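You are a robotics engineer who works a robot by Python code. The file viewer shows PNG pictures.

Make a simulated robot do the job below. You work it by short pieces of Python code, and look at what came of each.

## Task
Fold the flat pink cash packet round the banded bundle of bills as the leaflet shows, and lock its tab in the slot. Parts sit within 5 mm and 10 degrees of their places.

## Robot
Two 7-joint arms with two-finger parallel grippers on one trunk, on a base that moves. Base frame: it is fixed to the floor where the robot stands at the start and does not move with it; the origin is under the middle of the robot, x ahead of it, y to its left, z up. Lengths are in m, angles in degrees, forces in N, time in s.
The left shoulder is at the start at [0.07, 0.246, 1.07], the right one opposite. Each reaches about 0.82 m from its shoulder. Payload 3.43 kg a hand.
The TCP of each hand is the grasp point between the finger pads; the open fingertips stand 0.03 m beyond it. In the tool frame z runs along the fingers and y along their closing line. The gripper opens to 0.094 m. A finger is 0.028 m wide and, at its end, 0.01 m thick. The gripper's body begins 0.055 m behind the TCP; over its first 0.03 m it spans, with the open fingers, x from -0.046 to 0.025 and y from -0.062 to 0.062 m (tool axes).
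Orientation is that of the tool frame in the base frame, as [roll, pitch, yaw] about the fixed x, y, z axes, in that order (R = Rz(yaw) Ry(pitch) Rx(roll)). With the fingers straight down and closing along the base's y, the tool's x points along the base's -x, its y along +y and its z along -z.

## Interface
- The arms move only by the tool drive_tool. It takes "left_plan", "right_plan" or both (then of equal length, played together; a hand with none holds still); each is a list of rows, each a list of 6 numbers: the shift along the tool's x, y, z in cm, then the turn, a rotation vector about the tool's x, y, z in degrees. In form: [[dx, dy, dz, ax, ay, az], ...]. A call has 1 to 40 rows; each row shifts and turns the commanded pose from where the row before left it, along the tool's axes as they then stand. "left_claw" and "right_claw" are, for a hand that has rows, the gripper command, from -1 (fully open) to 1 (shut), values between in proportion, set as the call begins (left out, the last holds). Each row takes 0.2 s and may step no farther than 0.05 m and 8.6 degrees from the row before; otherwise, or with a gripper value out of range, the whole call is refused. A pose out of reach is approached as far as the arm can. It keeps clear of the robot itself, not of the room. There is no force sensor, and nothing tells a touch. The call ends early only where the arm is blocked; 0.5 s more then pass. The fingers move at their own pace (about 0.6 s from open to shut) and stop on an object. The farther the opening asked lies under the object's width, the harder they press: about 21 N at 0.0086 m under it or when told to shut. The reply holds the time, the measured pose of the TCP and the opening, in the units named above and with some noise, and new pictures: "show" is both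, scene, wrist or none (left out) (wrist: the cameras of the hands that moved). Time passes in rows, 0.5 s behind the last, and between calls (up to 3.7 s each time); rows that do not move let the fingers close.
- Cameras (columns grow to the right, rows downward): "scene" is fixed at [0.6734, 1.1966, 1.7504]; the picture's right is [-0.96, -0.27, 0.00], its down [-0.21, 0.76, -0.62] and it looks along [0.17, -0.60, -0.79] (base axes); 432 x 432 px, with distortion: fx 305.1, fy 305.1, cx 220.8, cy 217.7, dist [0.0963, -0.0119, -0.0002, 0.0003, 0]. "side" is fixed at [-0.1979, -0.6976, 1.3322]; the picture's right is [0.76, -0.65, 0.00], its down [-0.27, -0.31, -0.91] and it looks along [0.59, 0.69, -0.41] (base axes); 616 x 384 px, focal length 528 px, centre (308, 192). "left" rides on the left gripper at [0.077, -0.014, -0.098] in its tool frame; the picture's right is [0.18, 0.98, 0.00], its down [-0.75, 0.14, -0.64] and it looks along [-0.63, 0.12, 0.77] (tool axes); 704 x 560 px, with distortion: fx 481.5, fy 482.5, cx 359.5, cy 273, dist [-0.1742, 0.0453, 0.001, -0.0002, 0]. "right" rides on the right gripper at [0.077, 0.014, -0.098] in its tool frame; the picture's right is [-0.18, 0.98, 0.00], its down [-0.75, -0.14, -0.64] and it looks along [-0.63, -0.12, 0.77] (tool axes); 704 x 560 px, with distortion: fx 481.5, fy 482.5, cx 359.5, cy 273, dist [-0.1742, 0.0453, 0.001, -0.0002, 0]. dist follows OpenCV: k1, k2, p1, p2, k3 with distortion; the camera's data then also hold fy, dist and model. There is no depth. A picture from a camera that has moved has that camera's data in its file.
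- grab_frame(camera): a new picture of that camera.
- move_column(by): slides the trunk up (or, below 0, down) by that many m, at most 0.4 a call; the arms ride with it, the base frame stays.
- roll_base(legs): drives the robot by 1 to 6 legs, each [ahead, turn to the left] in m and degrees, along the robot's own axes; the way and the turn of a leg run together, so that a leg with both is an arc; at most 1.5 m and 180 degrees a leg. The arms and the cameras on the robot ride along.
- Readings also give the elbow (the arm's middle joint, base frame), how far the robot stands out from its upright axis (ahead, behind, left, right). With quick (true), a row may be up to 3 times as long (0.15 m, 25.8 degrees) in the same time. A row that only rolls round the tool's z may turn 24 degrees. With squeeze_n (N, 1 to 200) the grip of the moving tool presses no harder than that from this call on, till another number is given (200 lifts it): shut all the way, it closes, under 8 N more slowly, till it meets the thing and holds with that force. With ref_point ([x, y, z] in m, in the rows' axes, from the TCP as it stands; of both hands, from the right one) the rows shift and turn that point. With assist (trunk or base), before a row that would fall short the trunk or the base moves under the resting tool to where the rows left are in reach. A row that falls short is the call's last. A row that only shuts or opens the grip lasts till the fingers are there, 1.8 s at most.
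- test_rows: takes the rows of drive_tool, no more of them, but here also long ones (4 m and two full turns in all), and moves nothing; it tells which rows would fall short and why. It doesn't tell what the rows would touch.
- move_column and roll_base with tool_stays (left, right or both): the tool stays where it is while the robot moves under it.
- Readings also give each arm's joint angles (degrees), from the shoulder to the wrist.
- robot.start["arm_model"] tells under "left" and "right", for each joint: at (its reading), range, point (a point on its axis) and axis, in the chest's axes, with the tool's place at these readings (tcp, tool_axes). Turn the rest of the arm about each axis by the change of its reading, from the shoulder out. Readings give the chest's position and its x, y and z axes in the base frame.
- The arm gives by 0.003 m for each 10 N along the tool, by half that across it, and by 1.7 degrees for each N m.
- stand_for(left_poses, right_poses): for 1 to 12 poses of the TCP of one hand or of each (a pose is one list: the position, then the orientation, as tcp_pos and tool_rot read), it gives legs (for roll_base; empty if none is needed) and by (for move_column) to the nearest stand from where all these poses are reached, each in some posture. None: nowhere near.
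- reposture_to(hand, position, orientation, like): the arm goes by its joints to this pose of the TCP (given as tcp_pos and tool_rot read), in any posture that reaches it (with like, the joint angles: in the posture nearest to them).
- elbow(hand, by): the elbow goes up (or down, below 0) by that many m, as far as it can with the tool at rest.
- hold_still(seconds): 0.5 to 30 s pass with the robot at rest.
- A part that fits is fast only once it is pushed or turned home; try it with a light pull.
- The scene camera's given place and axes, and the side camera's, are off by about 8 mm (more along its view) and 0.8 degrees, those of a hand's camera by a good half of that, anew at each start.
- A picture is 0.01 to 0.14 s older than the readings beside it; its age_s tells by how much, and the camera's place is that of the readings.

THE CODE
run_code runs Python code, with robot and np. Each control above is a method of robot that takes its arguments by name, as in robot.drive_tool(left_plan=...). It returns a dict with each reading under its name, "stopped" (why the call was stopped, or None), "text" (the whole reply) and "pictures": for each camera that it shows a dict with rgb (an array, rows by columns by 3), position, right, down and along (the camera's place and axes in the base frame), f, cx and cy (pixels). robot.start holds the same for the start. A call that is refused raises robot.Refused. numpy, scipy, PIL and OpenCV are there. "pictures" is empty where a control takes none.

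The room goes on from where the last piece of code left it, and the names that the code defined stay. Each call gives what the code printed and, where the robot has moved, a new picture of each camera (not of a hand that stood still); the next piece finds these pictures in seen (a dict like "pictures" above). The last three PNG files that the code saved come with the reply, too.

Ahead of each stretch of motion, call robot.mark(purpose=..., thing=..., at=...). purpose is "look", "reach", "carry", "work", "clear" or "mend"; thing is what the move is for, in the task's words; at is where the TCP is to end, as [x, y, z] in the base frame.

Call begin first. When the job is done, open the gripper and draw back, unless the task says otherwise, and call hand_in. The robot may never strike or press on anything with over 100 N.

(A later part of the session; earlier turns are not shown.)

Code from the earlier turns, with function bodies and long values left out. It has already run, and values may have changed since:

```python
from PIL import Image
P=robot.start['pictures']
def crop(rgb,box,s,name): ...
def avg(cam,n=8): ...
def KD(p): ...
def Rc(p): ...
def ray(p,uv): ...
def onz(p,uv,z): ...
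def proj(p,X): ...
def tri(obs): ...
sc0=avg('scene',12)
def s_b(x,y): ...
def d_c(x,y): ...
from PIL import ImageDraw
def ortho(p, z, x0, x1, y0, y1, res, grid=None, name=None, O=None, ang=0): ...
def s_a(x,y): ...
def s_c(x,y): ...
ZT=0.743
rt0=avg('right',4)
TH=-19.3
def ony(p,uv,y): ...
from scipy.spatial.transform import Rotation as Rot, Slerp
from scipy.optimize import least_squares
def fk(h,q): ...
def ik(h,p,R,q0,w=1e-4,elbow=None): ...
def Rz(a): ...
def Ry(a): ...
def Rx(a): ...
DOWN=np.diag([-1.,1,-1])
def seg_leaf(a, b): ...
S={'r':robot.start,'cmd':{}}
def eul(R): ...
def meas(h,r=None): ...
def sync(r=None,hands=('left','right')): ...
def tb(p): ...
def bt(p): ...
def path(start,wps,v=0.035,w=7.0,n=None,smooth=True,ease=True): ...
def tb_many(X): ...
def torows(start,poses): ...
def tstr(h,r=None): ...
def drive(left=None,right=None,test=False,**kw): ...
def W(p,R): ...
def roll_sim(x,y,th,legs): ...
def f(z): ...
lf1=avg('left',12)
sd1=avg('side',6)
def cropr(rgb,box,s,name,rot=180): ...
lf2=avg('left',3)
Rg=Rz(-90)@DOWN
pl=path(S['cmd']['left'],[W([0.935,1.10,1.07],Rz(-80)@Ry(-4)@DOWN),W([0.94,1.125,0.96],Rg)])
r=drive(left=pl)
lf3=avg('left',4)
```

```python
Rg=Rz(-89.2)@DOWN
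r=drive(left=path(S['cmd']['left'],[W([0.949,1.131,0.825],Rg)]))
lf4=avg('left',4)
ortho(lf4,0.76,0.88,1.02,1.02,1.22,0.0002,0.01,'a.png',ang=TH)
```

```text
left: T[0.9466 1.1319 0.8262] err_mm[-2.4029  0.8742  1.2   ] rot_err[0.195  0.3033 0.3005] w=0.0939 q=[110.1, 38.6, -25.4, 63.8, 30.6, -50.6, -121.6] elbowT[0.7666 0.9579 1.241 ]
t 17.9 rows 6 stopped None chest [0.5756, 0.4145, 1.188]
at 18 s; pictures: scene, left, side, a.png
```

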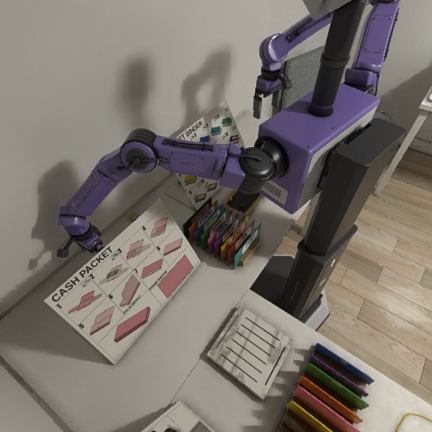

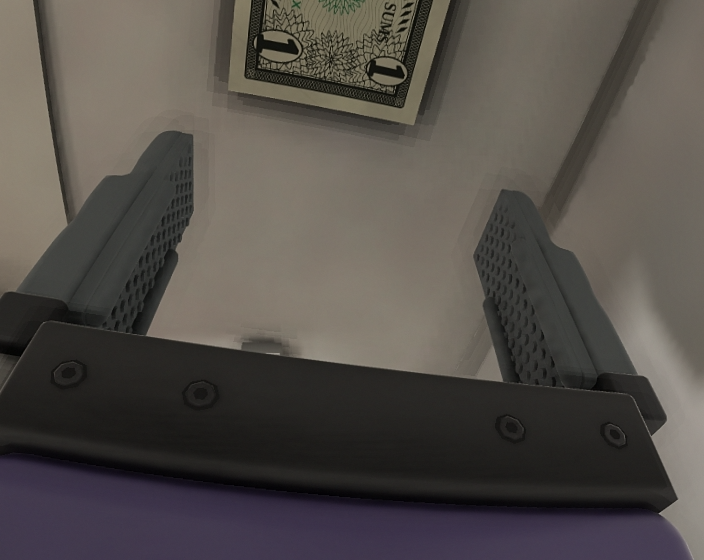

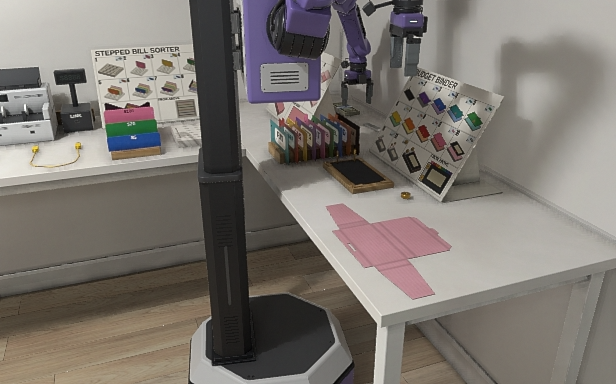

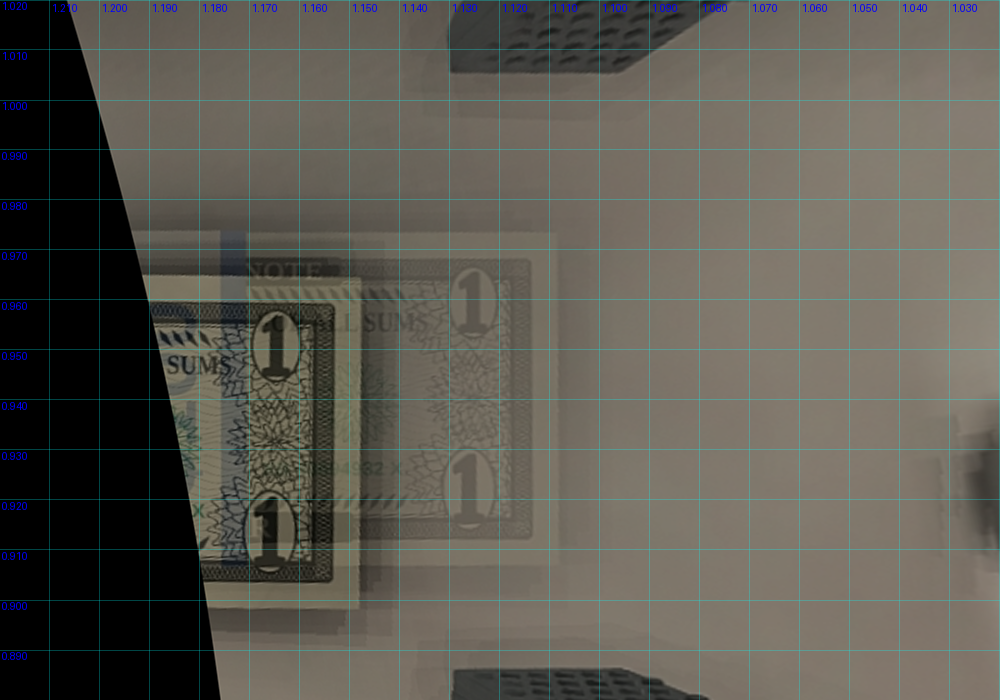

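```python
a=robot.grab_frame(camera='left'); lf4=a['pictures']['left']; print(a['time'])
r=robot.hold_still(seconds=1.0); S['r']=r
lf5=avg('left',4); sd2=avg('side',4); sc2=avg('scene',4)
print(np.abs(lf4['rgb'].astype(float)-lf5['rgb']).mean())
ortho(lf5,0.76,0.86,1.00,1.02,1.22,0.0002,0.01,'a.png',ang=TH)
crop(sd2['rgb'],(310,80,400,140),12,'b.png')
crop(sc2['rgb'],(30,190,170,330),7,'c.png')
print(tstr('left'))
```

```text
Traceback (most recent call last):
  File "code13", line 2, in <module>
    a=robot.grab_frame(camera='left'); lf4=a['pictures']['left']; print(a['time'])
                                                                        ~^^^^^^^^
KeyError: 'time'
at 18 s; pictures: none, as the robot has not moved
```

```python
print(a.keys(),a['text'])
lf5=avg('left',4); sd2=avg('side',4); sc2=avg('scene',4)
print(np.abs(lf4['rgb'].astype(float)-lf5['rgb']).mean())
ortho(lf5,0.76,0.86,1.00,1.02,1.22,0.0002,0.01,'a.png',ang=TH)
crop(sd2['rgb'],(310,80,400,140),12,'b.png')
crop(sc2['rgb'],(30,190,170,330),7,'c.png')
```

```text
dict_keys(['stopped', 'text', 'taken', 'pictures']) taken
15.250015219155845
at 18 s; pictures: a.png, b.png, c.png
```

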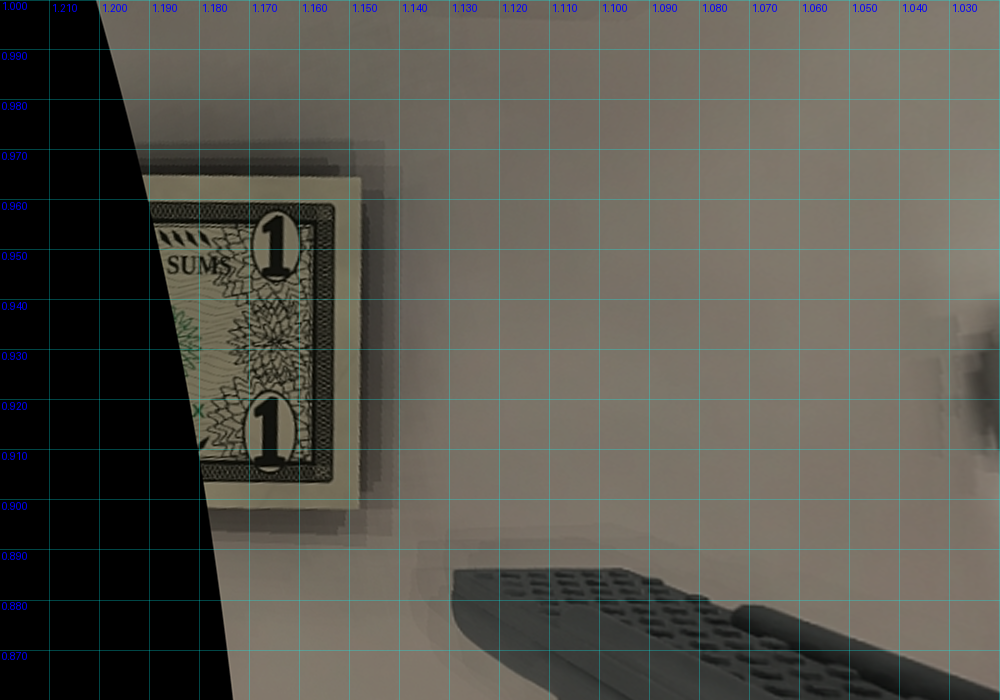

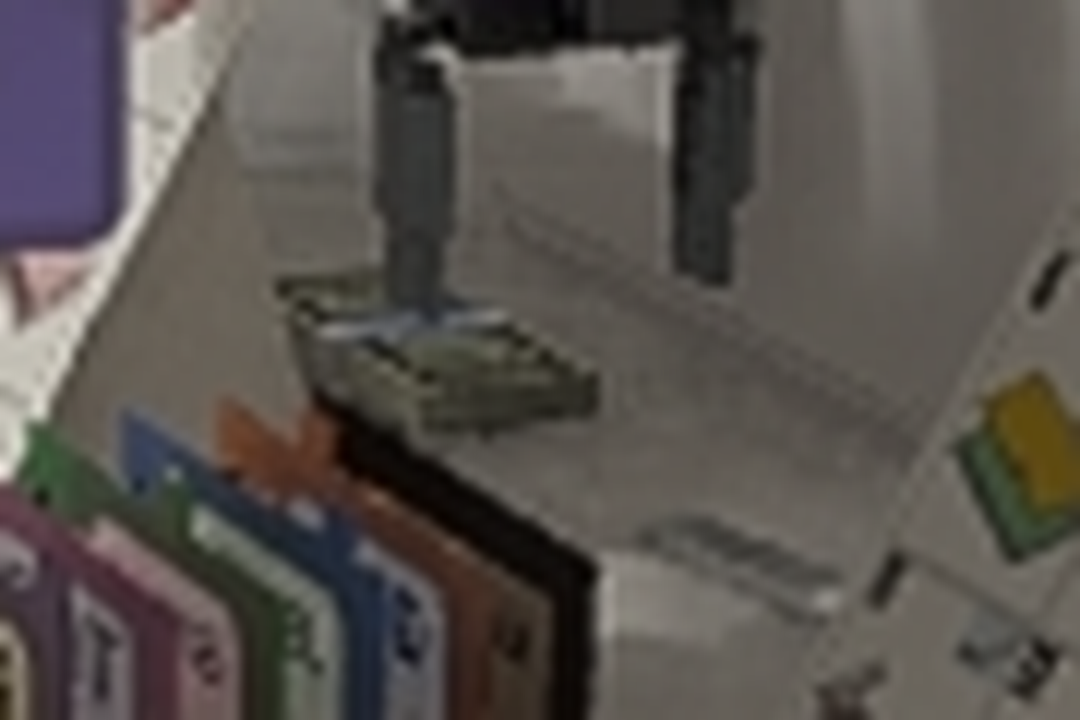

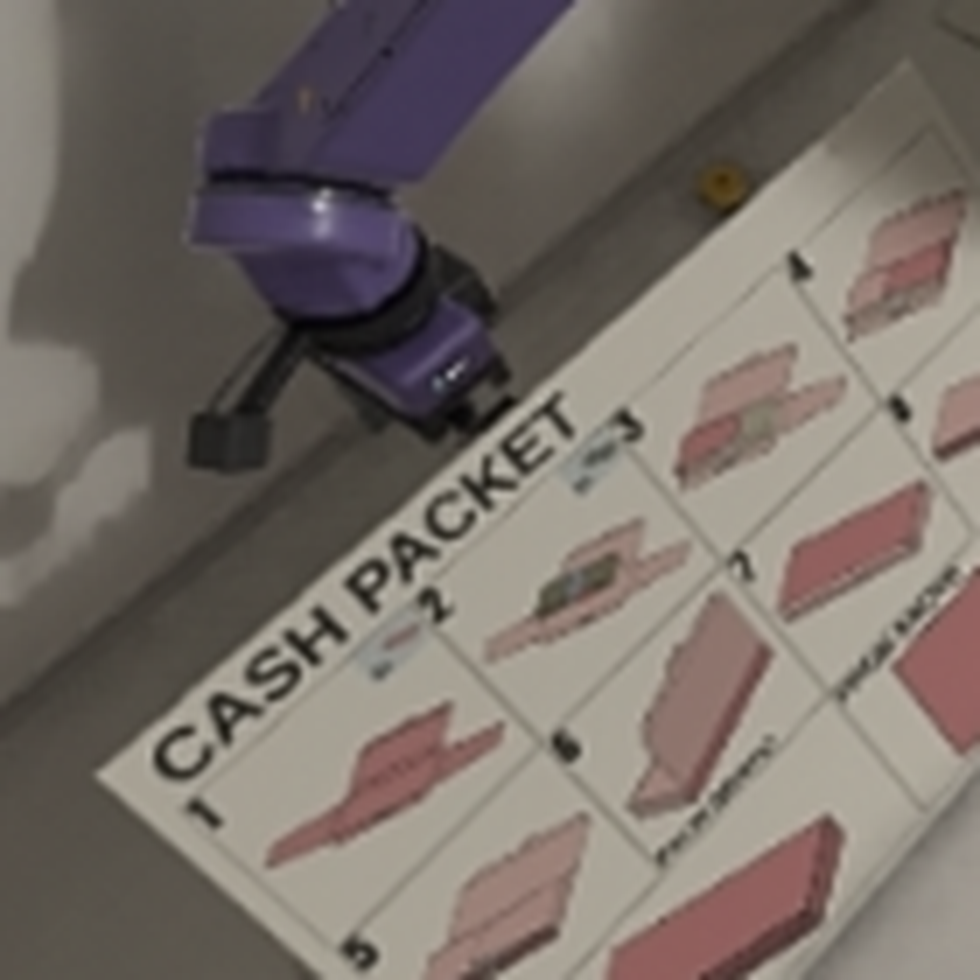

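```python
def chest(r=None):
    r=r or S['r']; return np.array(r['chest position']),np.array(r['chest axes']).T
def ikW(h,pose,q0=None,**k):
    C,Rb=chest(); q0=np.array(S['r'][h+'_joint angles']) if q0 is None else q0
    q,ep,er,pts=ik(h,Rb.T@(pose[0]-C),Rb.T@pose[1],q0,**k)
    return q,ep,er,bt(pts@Rb.T+C)
print(bt(chest()[0]))
q=np.array(S['r']['left_joint angles']); C,Rb=chest(); pts=bt(fk('left',q)[2]@Rb.T+C); print('now',seg_leaf(pts[3],pts[5]))
for v in(1.226,1.205,1.19):
    for tilt in(0,10,20):
        pose=W([0.932,v-0.03*np.sin(np.radians(tilt)),0.778],Rx(tilt)@Rz(-90.3)@DOWN)
        q,ep,er,pts=ikW('left',pose); print(v,tilt,q.round(0),round(ep,4),round(er,1),pts[3],pts[5],round(seg_leaf(pts[3],pts[5]),3))
```

```text
[0.4063 0.5814 1.188 ]
now 0.12986212356281085
1.226 0 [  73.   51.   -9.   20.   44.  -71. -120.] 0.0 0.0 [0.7247 1.0021 1.108 ] [0.9321 1.226  0.968 ] 0.051
1.226 10 [  90.   45.  -21.   44.   31.  -49. -124.] 0.0 0.0 [0.7559 0.9801 1.1614] [0.9321 1.1878 0.9651] 0.08
1.226 20 [  93.   36.  -29.   55.   27.  -35. -121.] 0.0 0.0 [0.7774 0.9474 1.1744] [0.9321 1.1508 0.9566] 0.088
1.205 0 [  87.   49.  -14.   37.   37.  -62. -124.] 0.0 0.0 [0.7431 0.9941 1.1484] [0.9321 1.205  0.968 ] 0.073
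1.205 10 [  95.   42.  -23.   52.   30.  -45. -124.] 0.0 0.0 [0.7646 0.9693 1.1788] [0.9321 1.1668 0.9651] 0.088
1.205 20 [  96.   33.  -30.   60.   27.  -32. -121.] 0.0 0.0 [0.7848 0.9333 1.1855] [0.9321 1.1298 0.9566] 0.093
1.19 0 [  92.   47.  -16.   44.   35.  -57. -125.] 0.0 0.0 [0.7498 0.9887 1.1654] [0.9321 1.19   0.968 ] 0.081
1.19 10 [  97.   40.  -24.   56.   29.  -42. -124.] 0.0 0.0 [0.7698 0.9614 1.189 ] [0.9321 1.1518 0.9651] 0.092
1.19 20 [  97.   31.  -31.   64.   27.  -31. -121.] 0.0 0.0 [0.7893 0.923  1.1923] [0.9321 1.1148 0.9566] 0.097
at 18 s; pictures: none, as the robot has not moved
```

```python
robot.mark(purpose='reach',thing='banded bundle of bills',at=[float(x) for x in tb([0.932,1.19,0.778])])
Rg=Rx(10)@Rz(-90.3)@DOWN
r=drive(left=path(S['cmd']['left'],[W([0.933,1.187,0.802],Rg)],v=0.025))
q=np.array(r['left_joint angles']); C,Rb=chest(); pts=bt(fk('left',q)[2]@Rb.T+C); print('clr',seg_leaf(pts[3],pts[5]))
lf6=robot.grab_frame(camera='left')['pictures']['left']
ortho(lf6,0.76,0.86,1.00,1.10,1.30,0.0002,0.01,'a.png',ang=TH)
```

```text
left: T[0.9334 1.1875 0.8035] err_mm[0.3593 0.5265 1.5   ] rot_err[ 0.0999 -0.0525  0.0954] w=0.0939 q=[103.2, 39.8, -26.8, 59.5, 27.0, -42.5, -124.0] elbowT[0.7692 0.9626 1.2117]
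t 19.6 rows 4 stopped None chest [0.5757, 0.4148, 1.188]
clr 0.10586897535045303
at 20 s; pictures: scene, left, side, a.png
```

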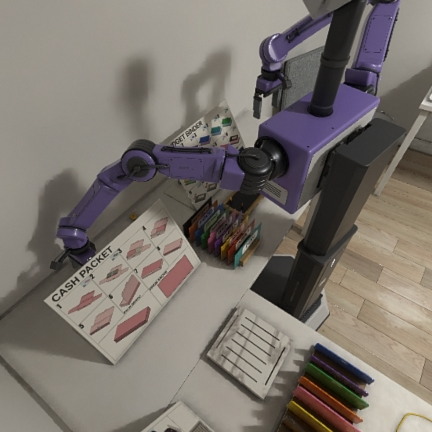

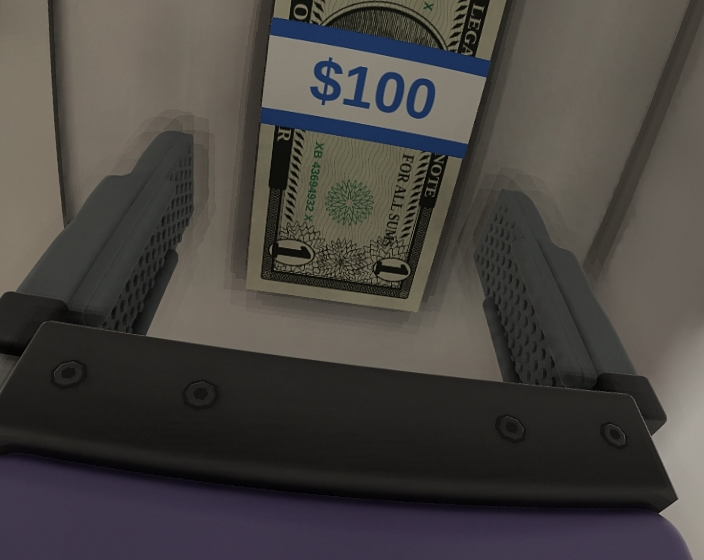

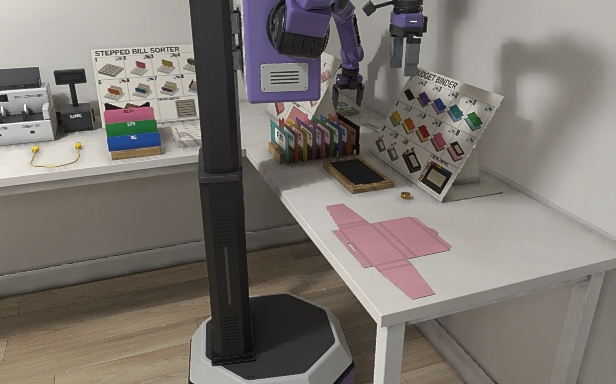

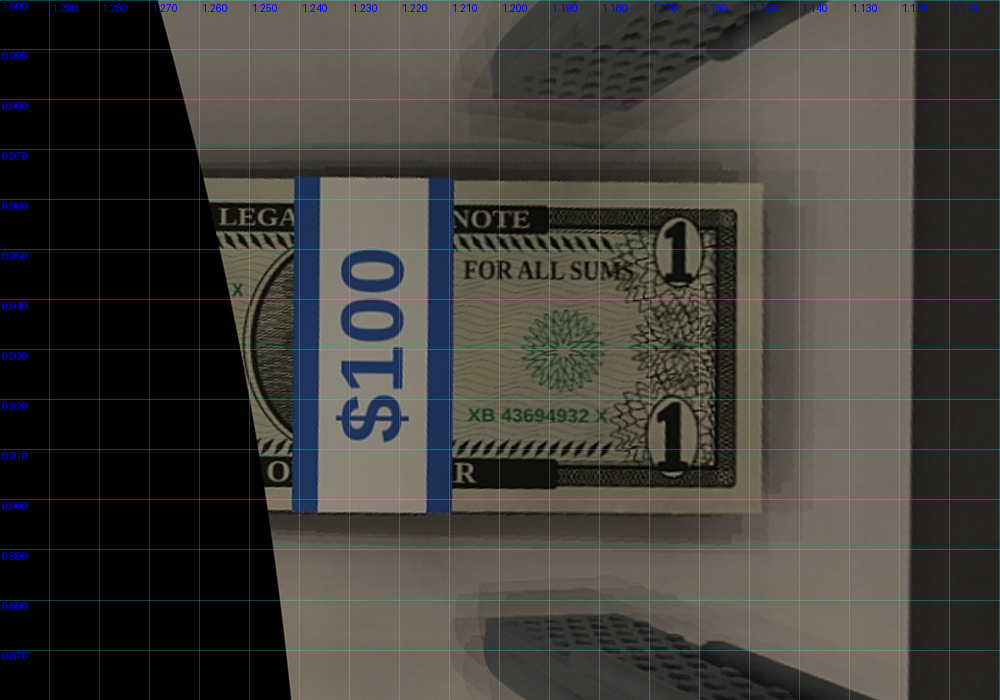

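```python
r=drive(left=path(S['cmd']['left'],[W([0.934,1.192,0.777],Rg)],v=0.012))
r=drive(left=[S['cmd']['left']],left_claw=1.0)
lf7=robot.grab_frame(camera='left')['pictures']['left']
```

```text
left: T[0.9336 1.1923 0.7816] err_mm[-0.3961  0.2742  4.6   ] rot_err[ 0.1999 -0.053   0.0954] w=0.0936 q=[96.1, 41.5, -22.7, 52.9, 27.7, -43.7, -123.0] elbowT[0.7664 0.9674 1.184 ]
t 20.8 rows 4 stopped None chest [0.574, 0.4128, 1.1889]
left: T[0.9335 1.1922 0.7816] err_mm[-0.4905  0.2411  4.6   ] rot_err[ 0.0999 -0.0525  0.0954] w=0.0655 q=[96.4, 41.5, -22.6, 53.1, 27.6, -43.7, -123.1] elbowT[0.7644 0.9675 1.1849]
t 21.7 rows 1 stopped None chest [0.5743, 0.4131, 1.1887]
at 22 s; pictures: scene, left, side
```

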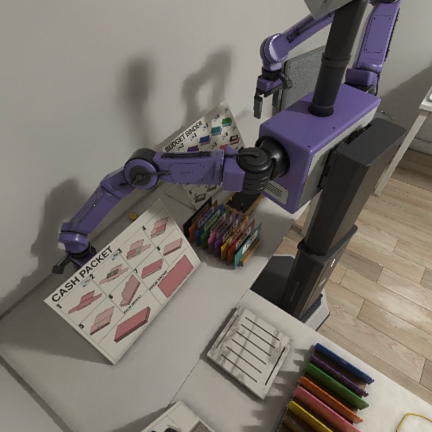

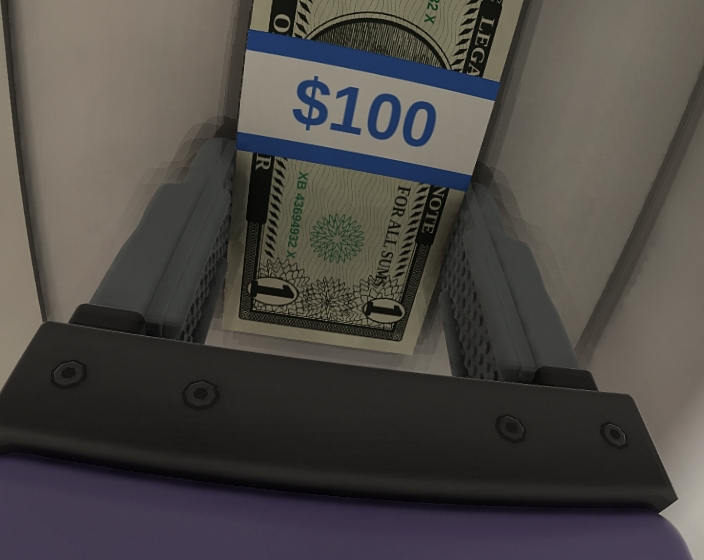

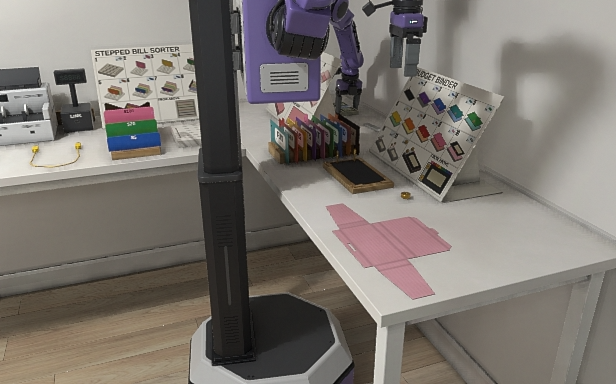

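```python
ZT=0.750
robot.mark(purpose='carry',thing='banded bundle of bills',at=[float(x) for x in tb([0.545,0.15,0.783])])
pl=path(S['cmd']['left'],[W([0.932,1.185,0.85],Rg),W([0.925,1.12,1.0],Rg),W([0.90,1.0,1.085],Rg),W([0.84,0.80,1.09],Rg)],v=0.04)
r=drive(left=pl)
lf8=robot.grab_frame(camera='left')['pictures']['left']
print(r['robot x, y, heading'])
```

```text
left: T[0.8387 0.7994 1.0912] err_mm[-1.2895 -0.5667  1.2   ] rot_err[ 0.0995 -0.151   0.0779] w=0.0655 q=[131.4, 71.6, 62.7, 127.3, -32.5, -126.8, 17.9] elbowT[0.6649 1.053  1.2532]
t 27.3 rows 17 stopped None chest [0.5755, 0.4127, 1.1876]
[0.5736, 0.4147, -29.9]
at 27 s; pictures: scene, left, side
```

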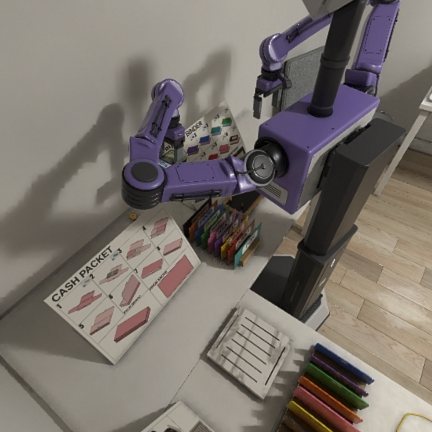

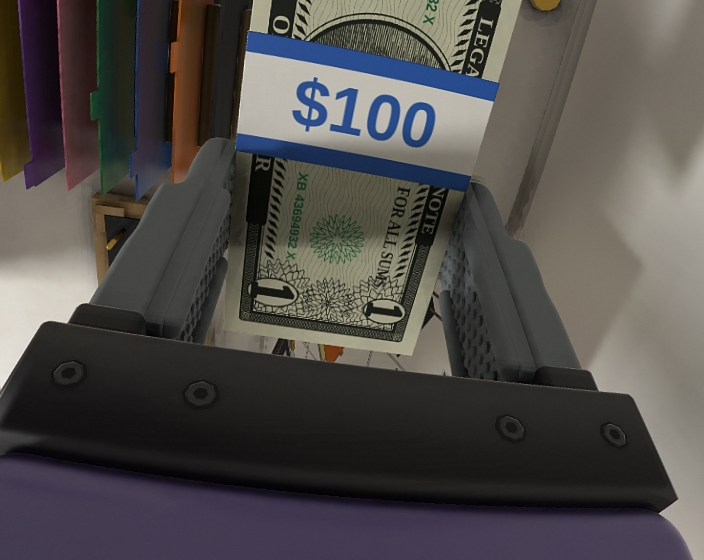

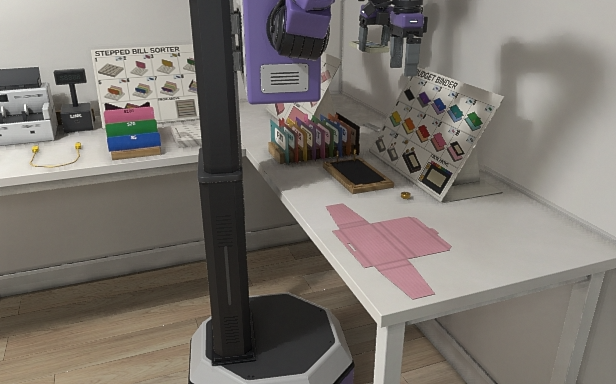

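```python
CAM0={'left':(np.array([0.077,-0.014,-0.098]),),'right':(np.array([0.077,0.014,-0.098]),)}
def cam_in_tool(h,p,r):
    P_,R_=meas(h,r); return R_.T@(p['position']-P_),R_.T@Rc(p)
for h in('left','right'):
    print(h,*cam_in_tool(h,P[h],robot.start),sep='\n')
def sheet(items,name,s=10,half=30):
    ims=[]
    for rgb,(x,y) in items:
        im=Image.fromarray(rgb).crop((x-half,y-half,x+half,y+half)).resize((2*half*s,2*half*s),Image.BICUBIC)
        a=np.asarray(im).astype(float); a=(a-a.min())/(a.max()-a.min())*255; im=Image.fromarray(a.astype(np.uint8))
        d=ImageDraw.Draw(im,'RGBA')
        for k in range(-half,half):
            if (x+k)%10==0: d.line([((k+half+.5)*s,0),((k+half+.5)*s,2*half*s)],fill=(0,255,255,60)); d.text(((k+half+.5)*s+2,2),str(x+k),fill=(255,0,0,255))
            if (y+k)%10==0: d.line([(0,(k+half+.5)*s),(2*half*s,(k+half+.5)*s)],fill=(0,255,255,60)); d.text((2,(k+half+.5)*s+2),str(y+k),fill=(255,0,0,255))
        ims.append(np.asarray(im))
    Image.fromarray(np.hstack(ims)).save(name)
sheet([(lf2['rgb'],(180,180)),(lf2['rgb'],(495,230))],'a.png',s=6,half=60)
sheet([(rt0['rgb'],(205,230)),(rt0['rgb'],(525,180))],'b.png',s=6,half=60)
for h,p in(('left',P['left']),('right',P['right'])):
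    P_,R_=meas(h,robot.start)
    print(h,proj(p,[P_+R_@np.array([x,y,0.03]) for y in(-0.047,0.047) for x in(0.014,-0.014)]))
```

```text
left
[ 0.0782 -0.0106 -0.0963]
[[ 0.1812 -0.7542 -0.6312]
 [ 0.9834  0.1393  0.1159]
 [ 0.0005 -0.6417  0.7669]]
right
[ 0.0769  0.0164 -0.0995]
[[-0.1851 -0.754  -0.6302]
 [ 0.9827 -0.1417 -0.1192]
 [ 0.0005 -0.6414  0.7672]]
left [[193.9973 141.2384]
 [195.7386 221.2254]
 [506.727  192.4613]
 [477.1981 262.7393]]
right [[197.4117 187.5403]
 [227.9841 256.9424]
 [503.41   134.9548]
 [504.4162 214.6569]]
at 27 s; pictures: a.png, b.png
```

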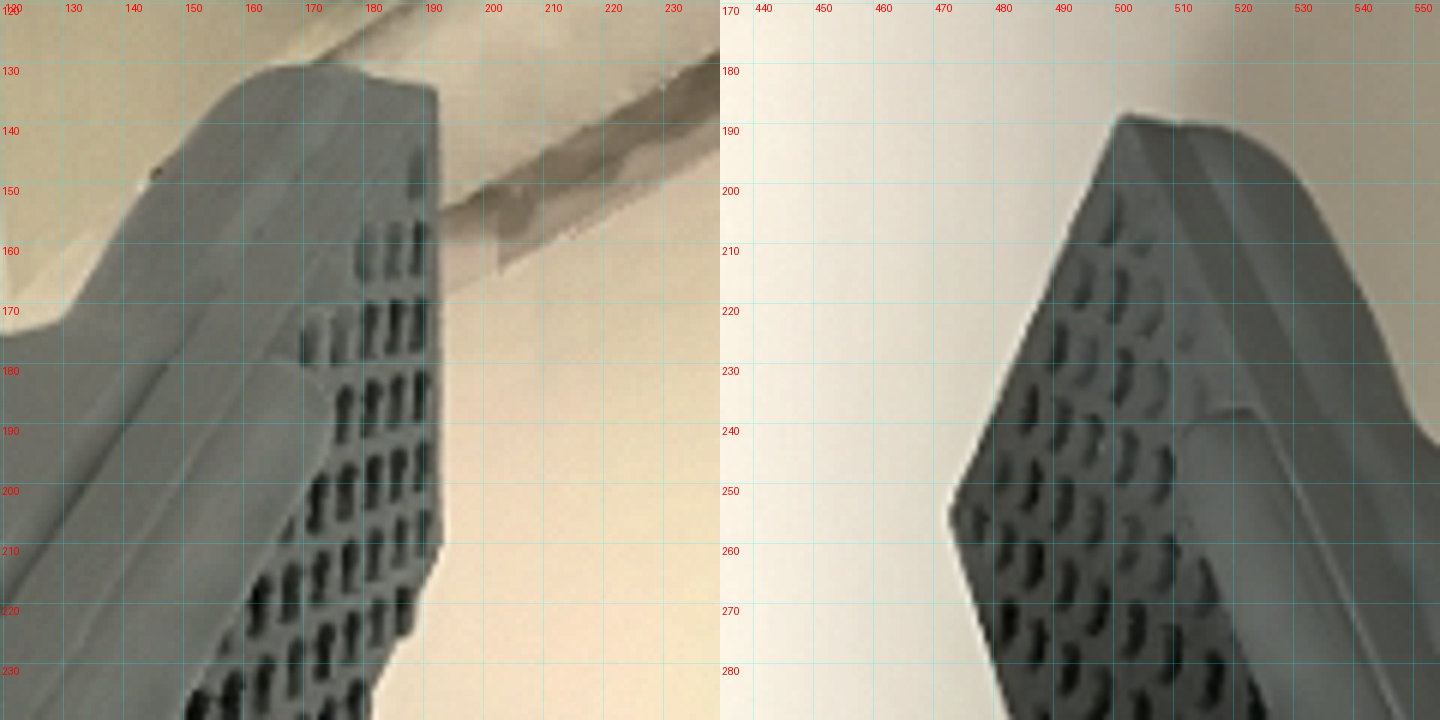

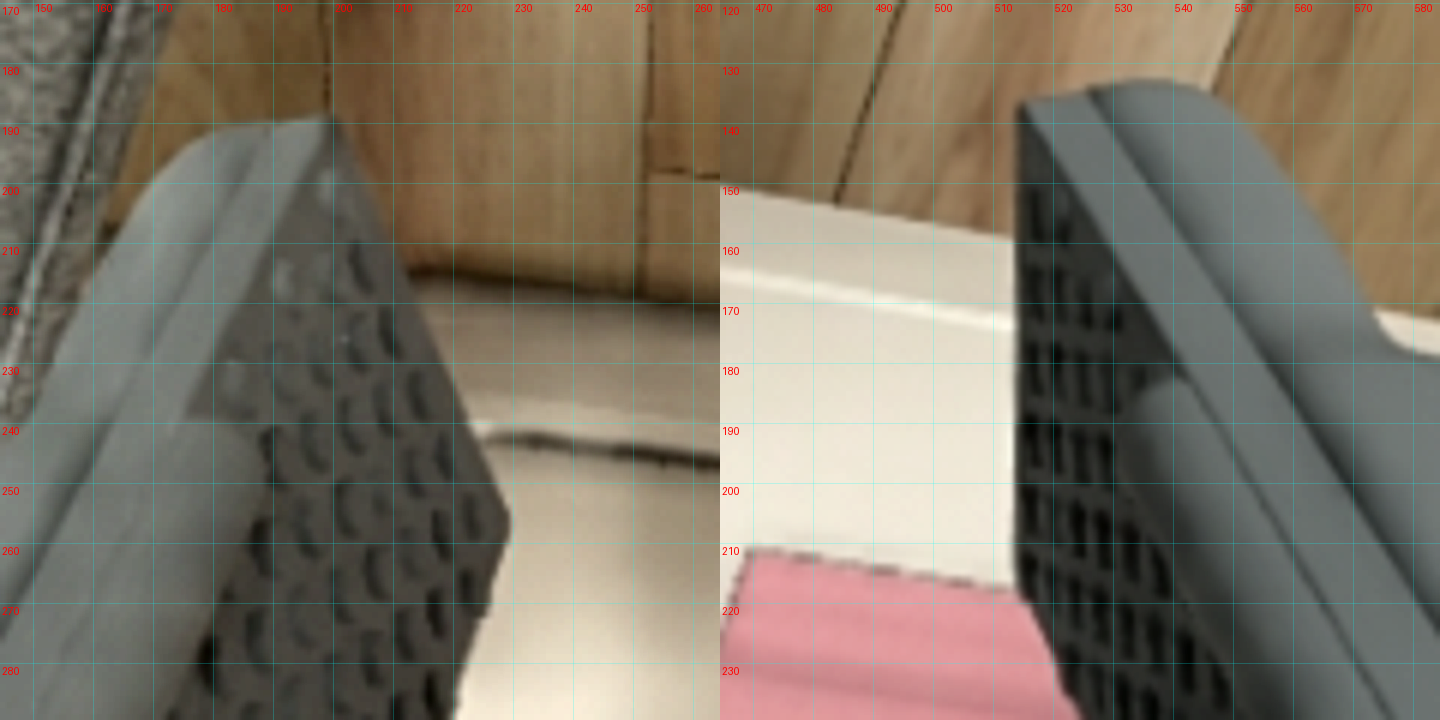

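```python
NOM={}
for h,sy in(('left',-1),('right',1)):
    R_=cam_in_tool(h,P[h],robot.start)[1]
    NOM[h]=[np.array([0.077,0.014*sy,-0.098]),R_]
# symmetrise the nominal axes
Mir=np.diag([1,-1,1.]); Fl=np.diag([-1,1,1.])
Rl=Rot.from_matrix([NOM['left'][1],Mir@NOM['right'][1]@Fl]).mean().as_matrix()
NOM['left'][1]=Rl; NOM['right'][1]=Mir@Rl@Fl
print(Rl)
obs={'left':np.array([(192.3,134.0),(193.5,210.0),(501.5,188.0),(472.3,255.0)]),'right':np.array([(200.0,188.5),(229.7,256.0),(513.8,136.3),(513.5,217.0)])}
def mk(p,pos,R):
    q=dict(p); q['position']=pos; q['right'],q['down'],q['along']=R.T; return q
def resid(z):
    out=[]
    for i,h in enumerate(('left','right')):
        a=z[6*i:6*i+6]; p=mk(P[h],NOM[h][0]+a[:3]/1000,Rot.from_rotvec(np.radians(a[3:])).as_matrix()@NOM[h][1])
        X=[[x*z[12]/1000,y,0.03] for y in(-0.04695,0.04695) for x in(1,-1)]
        out+=list((proj(p,X)-obs[h]).ravel()/0.7)+list(a[:3]/3)+list(a[3:]/0.35)
    return out
s=least_squares(resid,np.r_[np.zeros(12),14.]); print(s.x, np.round(s.fun,1))
CAL={h:(NOM[h][0]+s.x[6*i:6*i+3]/1000,Rot.from_rotvec(np.radians(s.x[6*i+3:6*i+6])).as_matrix()@NOM[h][1]) for i,h in enumerate(('left','right'))}
# how does the pictures' camera pose compare with the tcp readings?
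for k in range(5):
    p=robot.grab_frame(camera='left')['pictures']['left']; print(p['position'],p['along'],cam_in_tool('left',p,S['r'])[0])
for k in range(3):
    p=robot.grab_frame(camera='right')['pictures']['right']; print(p['position'],p['along'],cam_in_tool('right',p,S['r'])[0])
```

```text
[[ 0.1832 -0.7541 -0.6307]
 [ 0.9831  0.1405  0.1175]
 [-0.     -0.6416  0.7671]]
[ 0.4273  4.1628 -0.6257  0.1166 -0.1856 -0.4957 -1.5723  0.5272  1.8891  0.3277  0.075  -0.2093 13.4849] [ 0.3 -0.5 -0.2  1.  -0.5 -0.5  0.5  0.1  0.1  1.4 -0.2  0.3 -0.5 -1.4  0.1 -0.5 -0.2  1.1  0.2  1.2 -0.2 -1.8 -0.5  0.2  0.6  0.9  0.2 -0.6]
[1.0637 0.5389 1.1989] [-0.0506 -0.4988 -0.8652] [ 0.0787 -0.0129 -0.0954]
[1.0637 0.5389 1.1989] [-0.0506 -0.4988 -0.8652] [ 0.0787 -0.0129 -0.0954]
[1.0637 0.5389 1.1989] [-0.0506 -0.4988 -0.8652] [ 0.0787 -0.0129 -0.0954]
[1.0637 0.5389 1.1989] [-0.0506 -0.4988 -0.8652] [ 0.0787 -0.0129 -0.0954]
[1.0637 0.5389 1.1989] [-0.0506 -0.4988 -0.8652] [ 0.0787 -0.0129 -0.0954]
[0.7371 0.1863 1.2059] [ 0.4878 -0.4177 -0.7666] [ 0.0774  0.0164 -0.0979]
[0.7371 0.1863 1.2059] [ 0.4878 -0.4177 -0.7666] [ 0.0774  0.0164 -0.0979]
[0.7371 0.1863 1.2059] [ 0.4878 -0.4177 -0.7666] [ 0.0774  0.0164 -0.0979]
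at 27 s; pictures: none, as the robot has not moved
```

```python
def fix(h,p):
    Rt=Rc(p)@NOM[h][1].T; pt=p['position']-Rt@NOM[h][0]
    q=mk(p,pt+Rt@CAL[h][0],Rt@CAL[h][1]); q['tool']=(pt,Rt); return q
def cam(h,n=3):
    p=avg(h,n)
    return fix(h,p) if h in CAL else p
qL=np.array(S['r']['left_joint angles']); qR=np.array(S['r']['right_joint angles'])
def chk(h,p,R,C,q0):
    q,ep,er,pts=ik(h,np.array(p)-C,R,q0); return f"{q.round(0)} {ep:.3f} {er:.1f} el{(pts[3]+C).round(2)}"
for cu,cz in((0.15,1.19),(0.19,1.19),(0.17,1.12)):
    C=np.array([cu,0.187,cz]); print(C)
    print(' place',chk('left',[0.545,0.155,0.783],Rx(10)@Rz(-90)@DOWN,C,qL))
    print(' Lflap',chk('left',[0.545,0.385,0.78],Rz(-90)@DOWN,C,qL))
    print(' Lflap top',chk('left',[0.545,0.27,0.90],Rz(-90)@DOWN,C,qL))
    print(' hold R',chk('right',[0.545,0.11,0.785],Rx(30)@Rz(90)@DOWN,C,qR))
    print(' Rflap',chk('right',[0.545,-0.01,0.78],Rz(90)@DOWN,C,qR))
    print(' tab R yaw0',chk('right',[0.715,0.187,0.78],DOWN,C,qR))
    print(' tab R yaw90',chk('right',[0.715,0.187,0.78],Rz(90)@DOWN,C,qR))
    print(' front45',chk('right',[0.46,0.187,0.79],Ry(-45)@DOWN,C,qR))
    print(' front80',chk('right',[0.42,0.187,0.77],Ry(-80)@DOWN,C,qR))
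x,y,hd=S['r']['robot x, y, heading']; c=bt([x,y,0]); print(c,hd-TH)
def f(z):
    o=roll_sim(c[0],c[1],hd-TH,[(-0.14,z[0]),(z[1],0),(-0.08,-(hd-TH)-z[0])])[-1]
    return [o[0]-0.17,o[1]-0.187]
z=least_squares(f,[80,-0.3]).x; legs=[[-0.14,float(z[0])],[float(z[1]),0],[-0.08,float(-(hd-TH)-z[0])]]; print(legs); print(roll_sim(c[0],c[1],hd-TH,legs)[::5])
```

```text
[0.15  0.187 1.19 ]
 place [ 80.   2.  64.  85. -74. -87.  23.] 0.000 0.0 el[0.5  0.42 1.13]
 Lflap [ 83.  50.  59. 113. -91. -69.  -1.] 0.000 0.0 el[0.42 0.64 1.15]
 Lflap top [ 94.  36.  69. 117. -71. -86.  17.] 0.000 0.0 el[0.47 0.58 1.2 ]
 hold R [ 96.  33.  39. 109. -77. -18. -25.] 0.000 0.0 el[ 0.47 -0.2   1.19]
 Rflap [109.  27.  26. 113. -84. -38.  -2.] 0.000 0.0 el[ 0.48 -0.18  1.25]
 tab R yaw0 [ 90. -13.  30.  48. -25. -59.  58.] 0.000 0.0 el[0.5  0.02 1.17]
 tab R yaw90 [ 87.  -8.  41.  48. -38. -63. -27.] 0.000 0.0 el[0.5  0.   1.15]
 front45 [  70.    6.   51.  117. -124. -119.  172.] 0.000 0.0 el[ 0.49 -0.07  1.07]
 front80 [  35.   10.   56.   99. -164. -147.  172.] 0.005 3.7 el[ 0.37 -0.09  0.94]
[0.19  0.187 1.19 ]
 place [ 79.   3.  64.  92. -77. -88.  31.] 0.000 0.0 el[0.54 0.42 1.12]
 Lflap [ 83.  53.  56. 120. -97. -70.   5.] 0.000 0.0 el[0.45 0.65 1.15]
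 Lflap top [ 93.  37.  69. 125. -74. -86.  24.] 0.000 0.0 el[0.51 0.59 1.19]
 hold R [  98.   33.   35.  117. -104.  -14.    0.] 0.000 0.0 el[ 0.51 -0.2   1.2 ]
 Rflap [110.  29.  24. 120. -95. -39.   9.] 0.000 0.0 el[ 0.51 -0.19  1.25]
 tab R yaw0 [ 97. -12.  29.  63. -30. -50.  63.] 0.000 0.0 el[0.54 0.01 1.2 ]
 tab R yaw90 [ 92.  -5.  41.  63. -46. -57. -19.] 0.000 0.0 el[ 0.55 -0.02  1.18]
 front45 [  57.   11.   56.  119. -128. -131.  172.] 0.000 0.0 el[ 0.49 -0.09  1.02]
 front80 [  30.   11.   57.  100. -164. -152.  172.] 0.008 6.0 el[ 0.39 -0.09  0.93]
[0.17  0.187 1.12 ]
 place [ 88.   5.  68.  97. -67. -93.  30.] 0.000 0.0 el[0.53 0.43 1.1 ]
 Lflap [ 93.  57.  59. 125. -84. -78.   3.] 0.000 0.0 el[0.42 0.66 1.11]
 Lflap top [103.  38.  72. 124. -60. -91.  21.] 0.000 0.0 el[0.48 0.59 1.17]
 hold R [109.  38.  38. 122. -78. -22. -17.] 0.000 0.0 el[ 0.47 -0.22  1.18]
 Rflap [121.  34.  27. 125. -79. -47.  -2.] 0.000 0.0 el[ 0.46 -0.21  1.23]
 tab R yaw0 [106.  -9.  33.  66. -24. -57.  62.] 0.000 0.0 el[0.52 0.   1.17]
 tab R yaw90 [100.  -2.  45.  66. -40. -65. -18.] 0.000 0.0 el[ 0.53 -0.03  1.15]
 front45 [  62.   14.   65.  129. -116. -140.  172.] 0.000 0.0 el[ 0.49 -0.1   0.97]
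 front80 [  33.   14.   60.  112. -164. -159.  172.] 0.001 0.5 el[ 0.38 -0.11  0.87]
[0.4043 0.581  0.    ] -10.599999999999998
[[-0.14, 86.7287832073262], [-0.2878349458149391, 0], [-0.08, -76.12878320732621]]
[[ 0.3974  0.582  -6.2636]
 [ 0.3627  0.5792 15.4186]
 [ 0.3315  0.5638 37.1008]
 [ 0.3082  0.538  58.783 ]
 [ 0.294   0.4983 76.1288]
 [ 0.2768  0.4284 76.1288]
 [ 0.2595  0.3585 76.1288]
 [ 0.2423  0.2887 76.1288]
 [ 0.2274  0.2289 72.3223]
 [ 0.2183  0.2112 53.2901]
 [ 0.2039  0.1974 34.258 ]
 [ 0.1858  0.1891 15.2258]]
at 27 s; pictures: none, as the robot has not moved
```

```python
r=robot.roll_base(legs=[[-0.145,85.5],[-0.285,0],[-0.085,-74.9]]); sync(r); print(r['stopped'],r['robot x, y, heading'],bt(r['chest position']))
print(tstr('left'),tstr('right'),sep='\n')
rt2=cam('right'); lf9=cam('left'); sd3=avg('side',3)
ortho(rt2,ZT+0.001,0.40,0.80,-0.10,0.45,0.0005,0.05,'a.png',ang=TH)
```

```text
None [0.211, 0.1245, -19.1] [0.1599 0.19   1.1897]
left: T[0.5446 0.4862 1.0901] err_mm[0. 0. 0.] rot_err[0. 0. 0.] w=0.0655 q=[128.9, 72.0, 65.1, 127.2, -32.4, -127.7, 18.6] elbowT[0.3295 0.7026 1.2497]
right: T[0.4926 0.0577 1.1072] err_mm[0. 0. 0.] rot_err[0. 0. 0.] w=0.0939 q=[169.4, 28.0, 36.1, 132.9, -14.3, -70.5, 73.4] elbowT[ 0.3029 -0.1775  1.4448]
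at 37 s; pictures: scene, right, left, side, a.png
```

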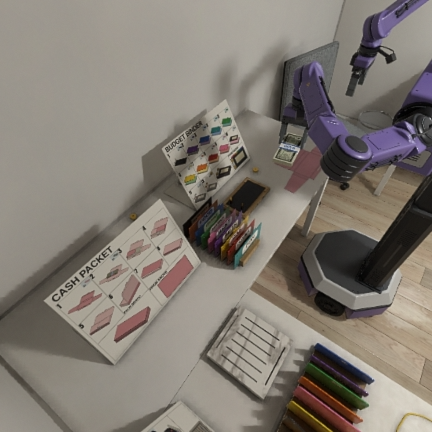

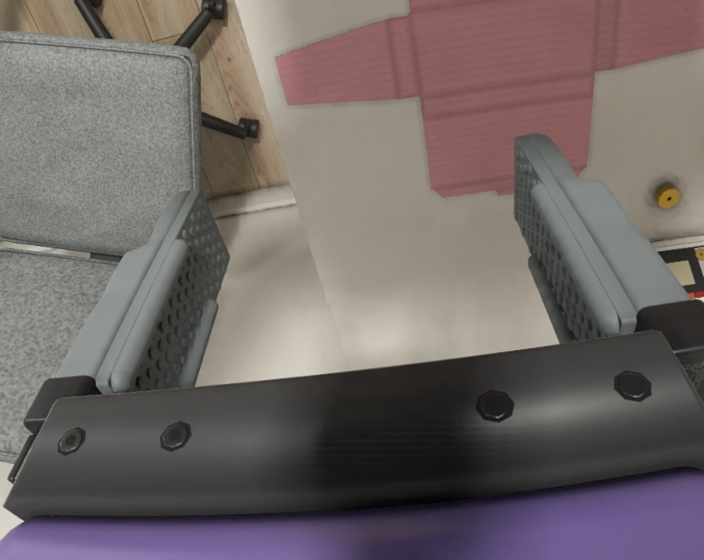

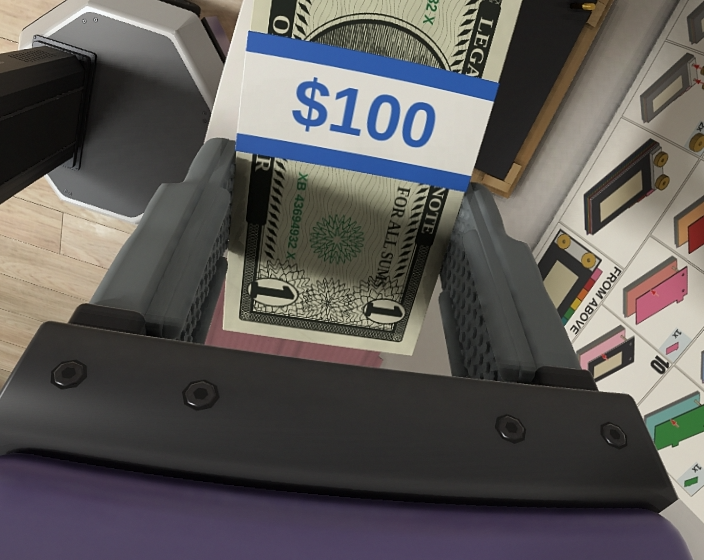

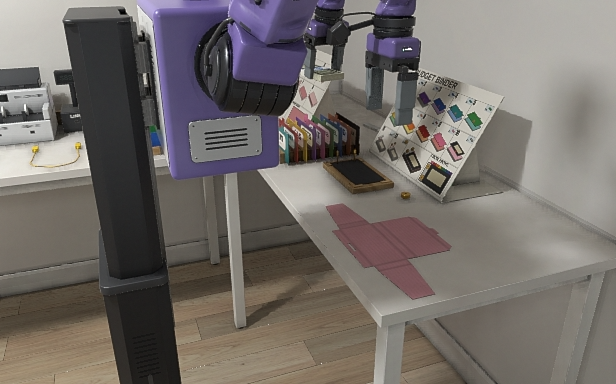

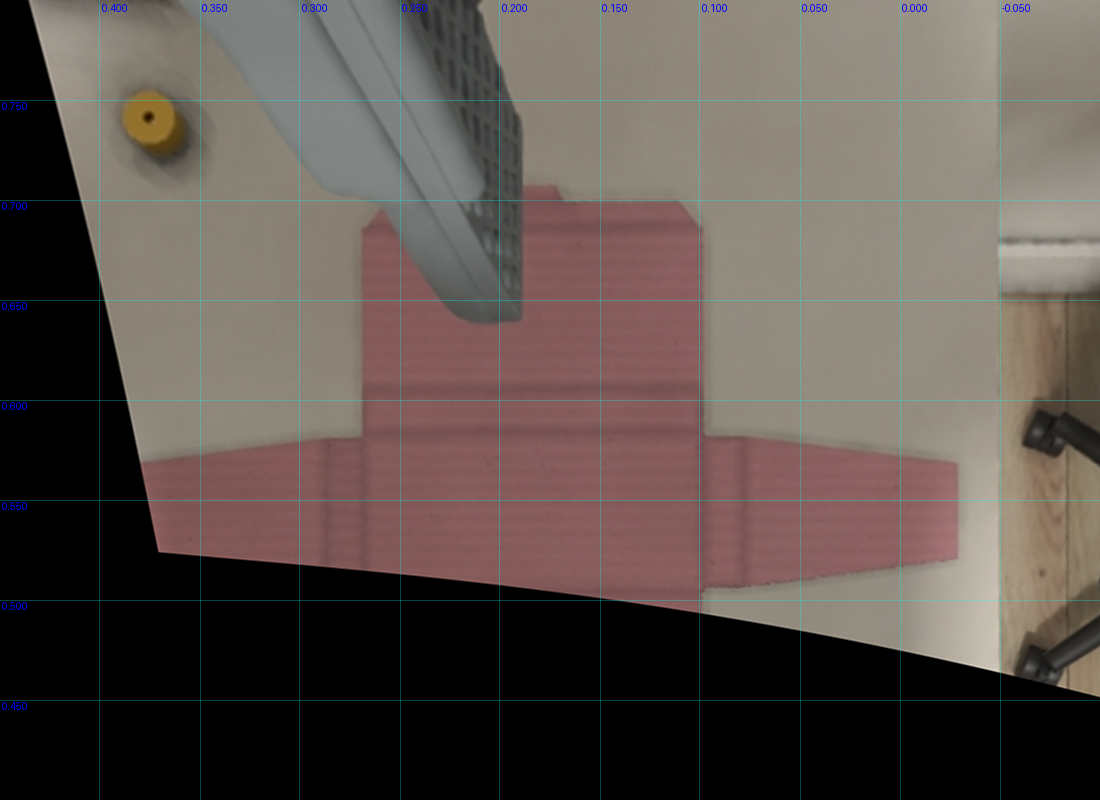

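```python
g=fix('left',lf7); print(bt(g['tool'][0]))
ortho(g,0.761,0.88,0.99,1.13,1.28,0.000125,0.01,'a.png',ang=TH)
g2=dict(g); g2['rgb']=lf9['rgb']
ortho(g2,0.761,0.88,0.99,1.13,1.28,0.000125,0.01,'b.png',ang=TH)
```

```text
[0.934  1.1927 0.7814]
at 37 s; pictures: a.png, b.png
```

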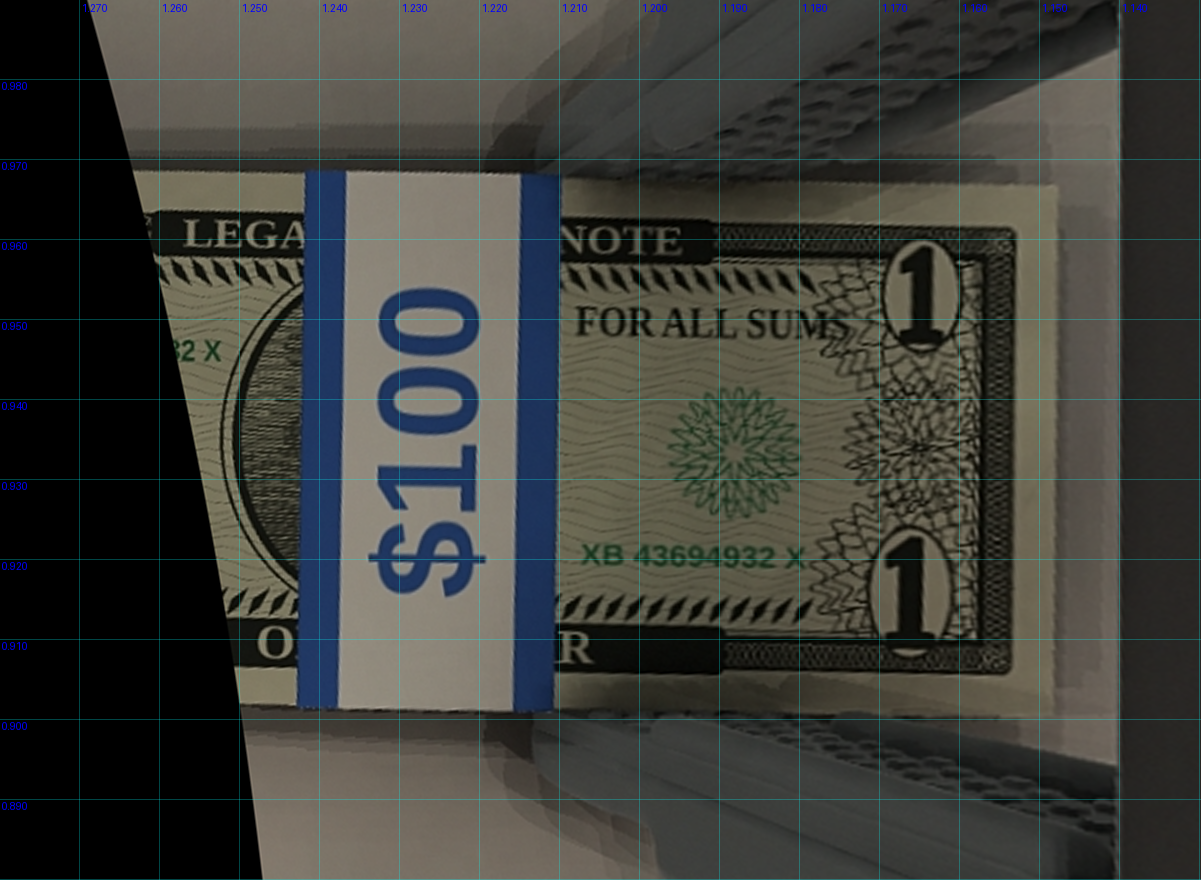

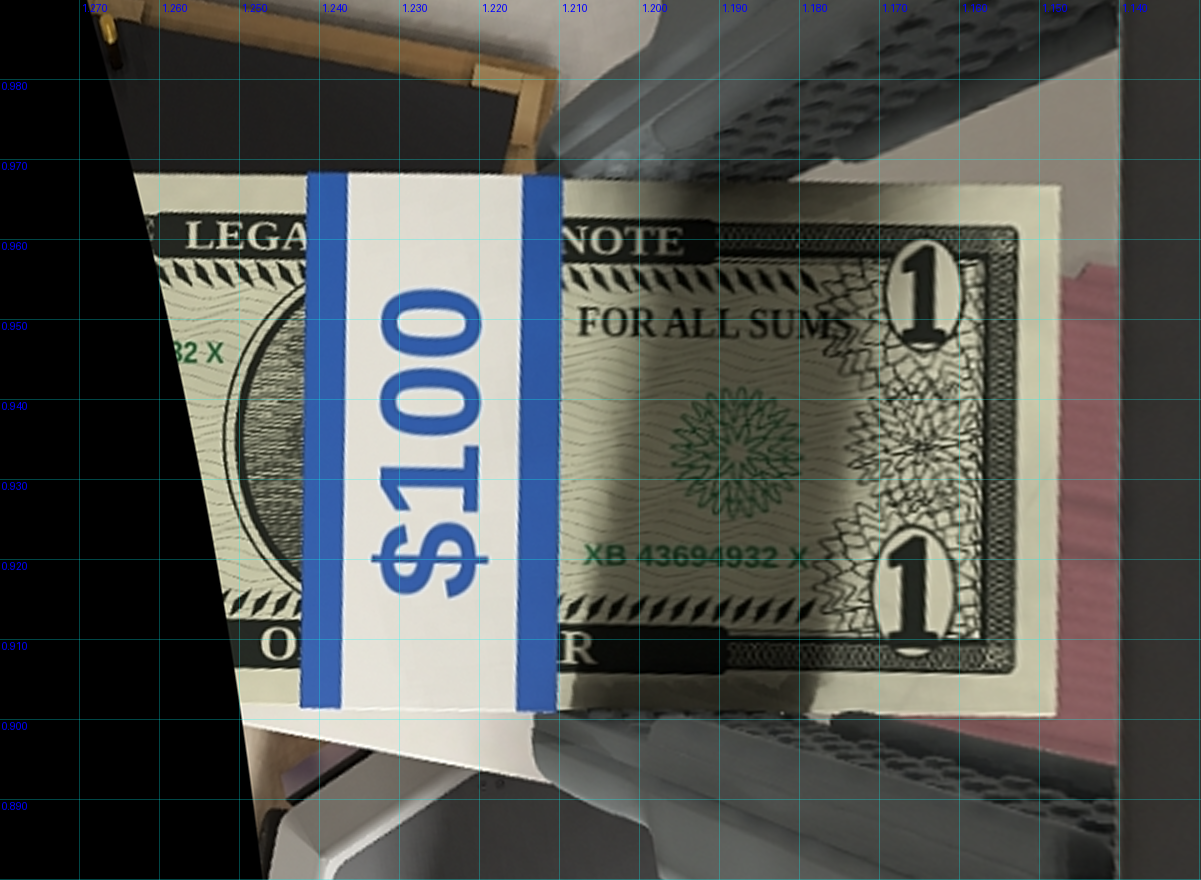

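```python
Rp=Rx(10)@Rz(-89.4)@DOWN
Rh=Rx(25)@Rz(90)@DOWN
robot.mark(purpose='carry',thing='banded bundle of bills',at=[float(x) for x in tb([0.544,0.151,0.7825])])
pl=path(S['cmd']['left'],[W([0.544,0.24,0.90],Rp),W([0.544,0.153,0.805],Rp)],v=0.04,n=15)
pr=path(S['cmd']['right'],[W([0.53,-0.02,0.95],Rx(15)@Rz(60)@DOWN),W([0.544,0.01,0.84],Rh)],n=15)
drive(left=pl,right=pr,test=True)
print(max(np.linalg.norm(x[3:]) for x in torows(S['cmd']['right'],pr)),max(np.linalg.norm(x[:3]) for x in torows(S['cmd']['left'],pl)))
r=drive(left=pl,right=pr)
```

```text
every row is in reach
6.807538142814331 3.252894078761619
left: T[0.5442 0.154  0.8047] err_mm[ 0.1784  1.0142 -0.3   ] rot_err[ 0.1027 -0.1901  0.0569] w=0.0655 q=[83.4, 2.1, 64.3, 89.5, -71.1, -88.5, 27.1] elbowT[0.5182 0.4184 1.1435]
right: T[0.5447 0.0106 0.8406] err_mm[0.6988 0.6281 0.6   ] rot_err[ 0.0002 -0.1813  0.0155] w=0.0939 q=[106.4, 59.0, 39.2, 121.4, -72.9, -39.0, -32.1] elbowT[ 0.3948 -0.2952  1.2126]
t 40.0 rows 15 stopped None chest [0.2134, 0.1267, 1.1872]
at 40 s; pictures: scene, right, left, side
```

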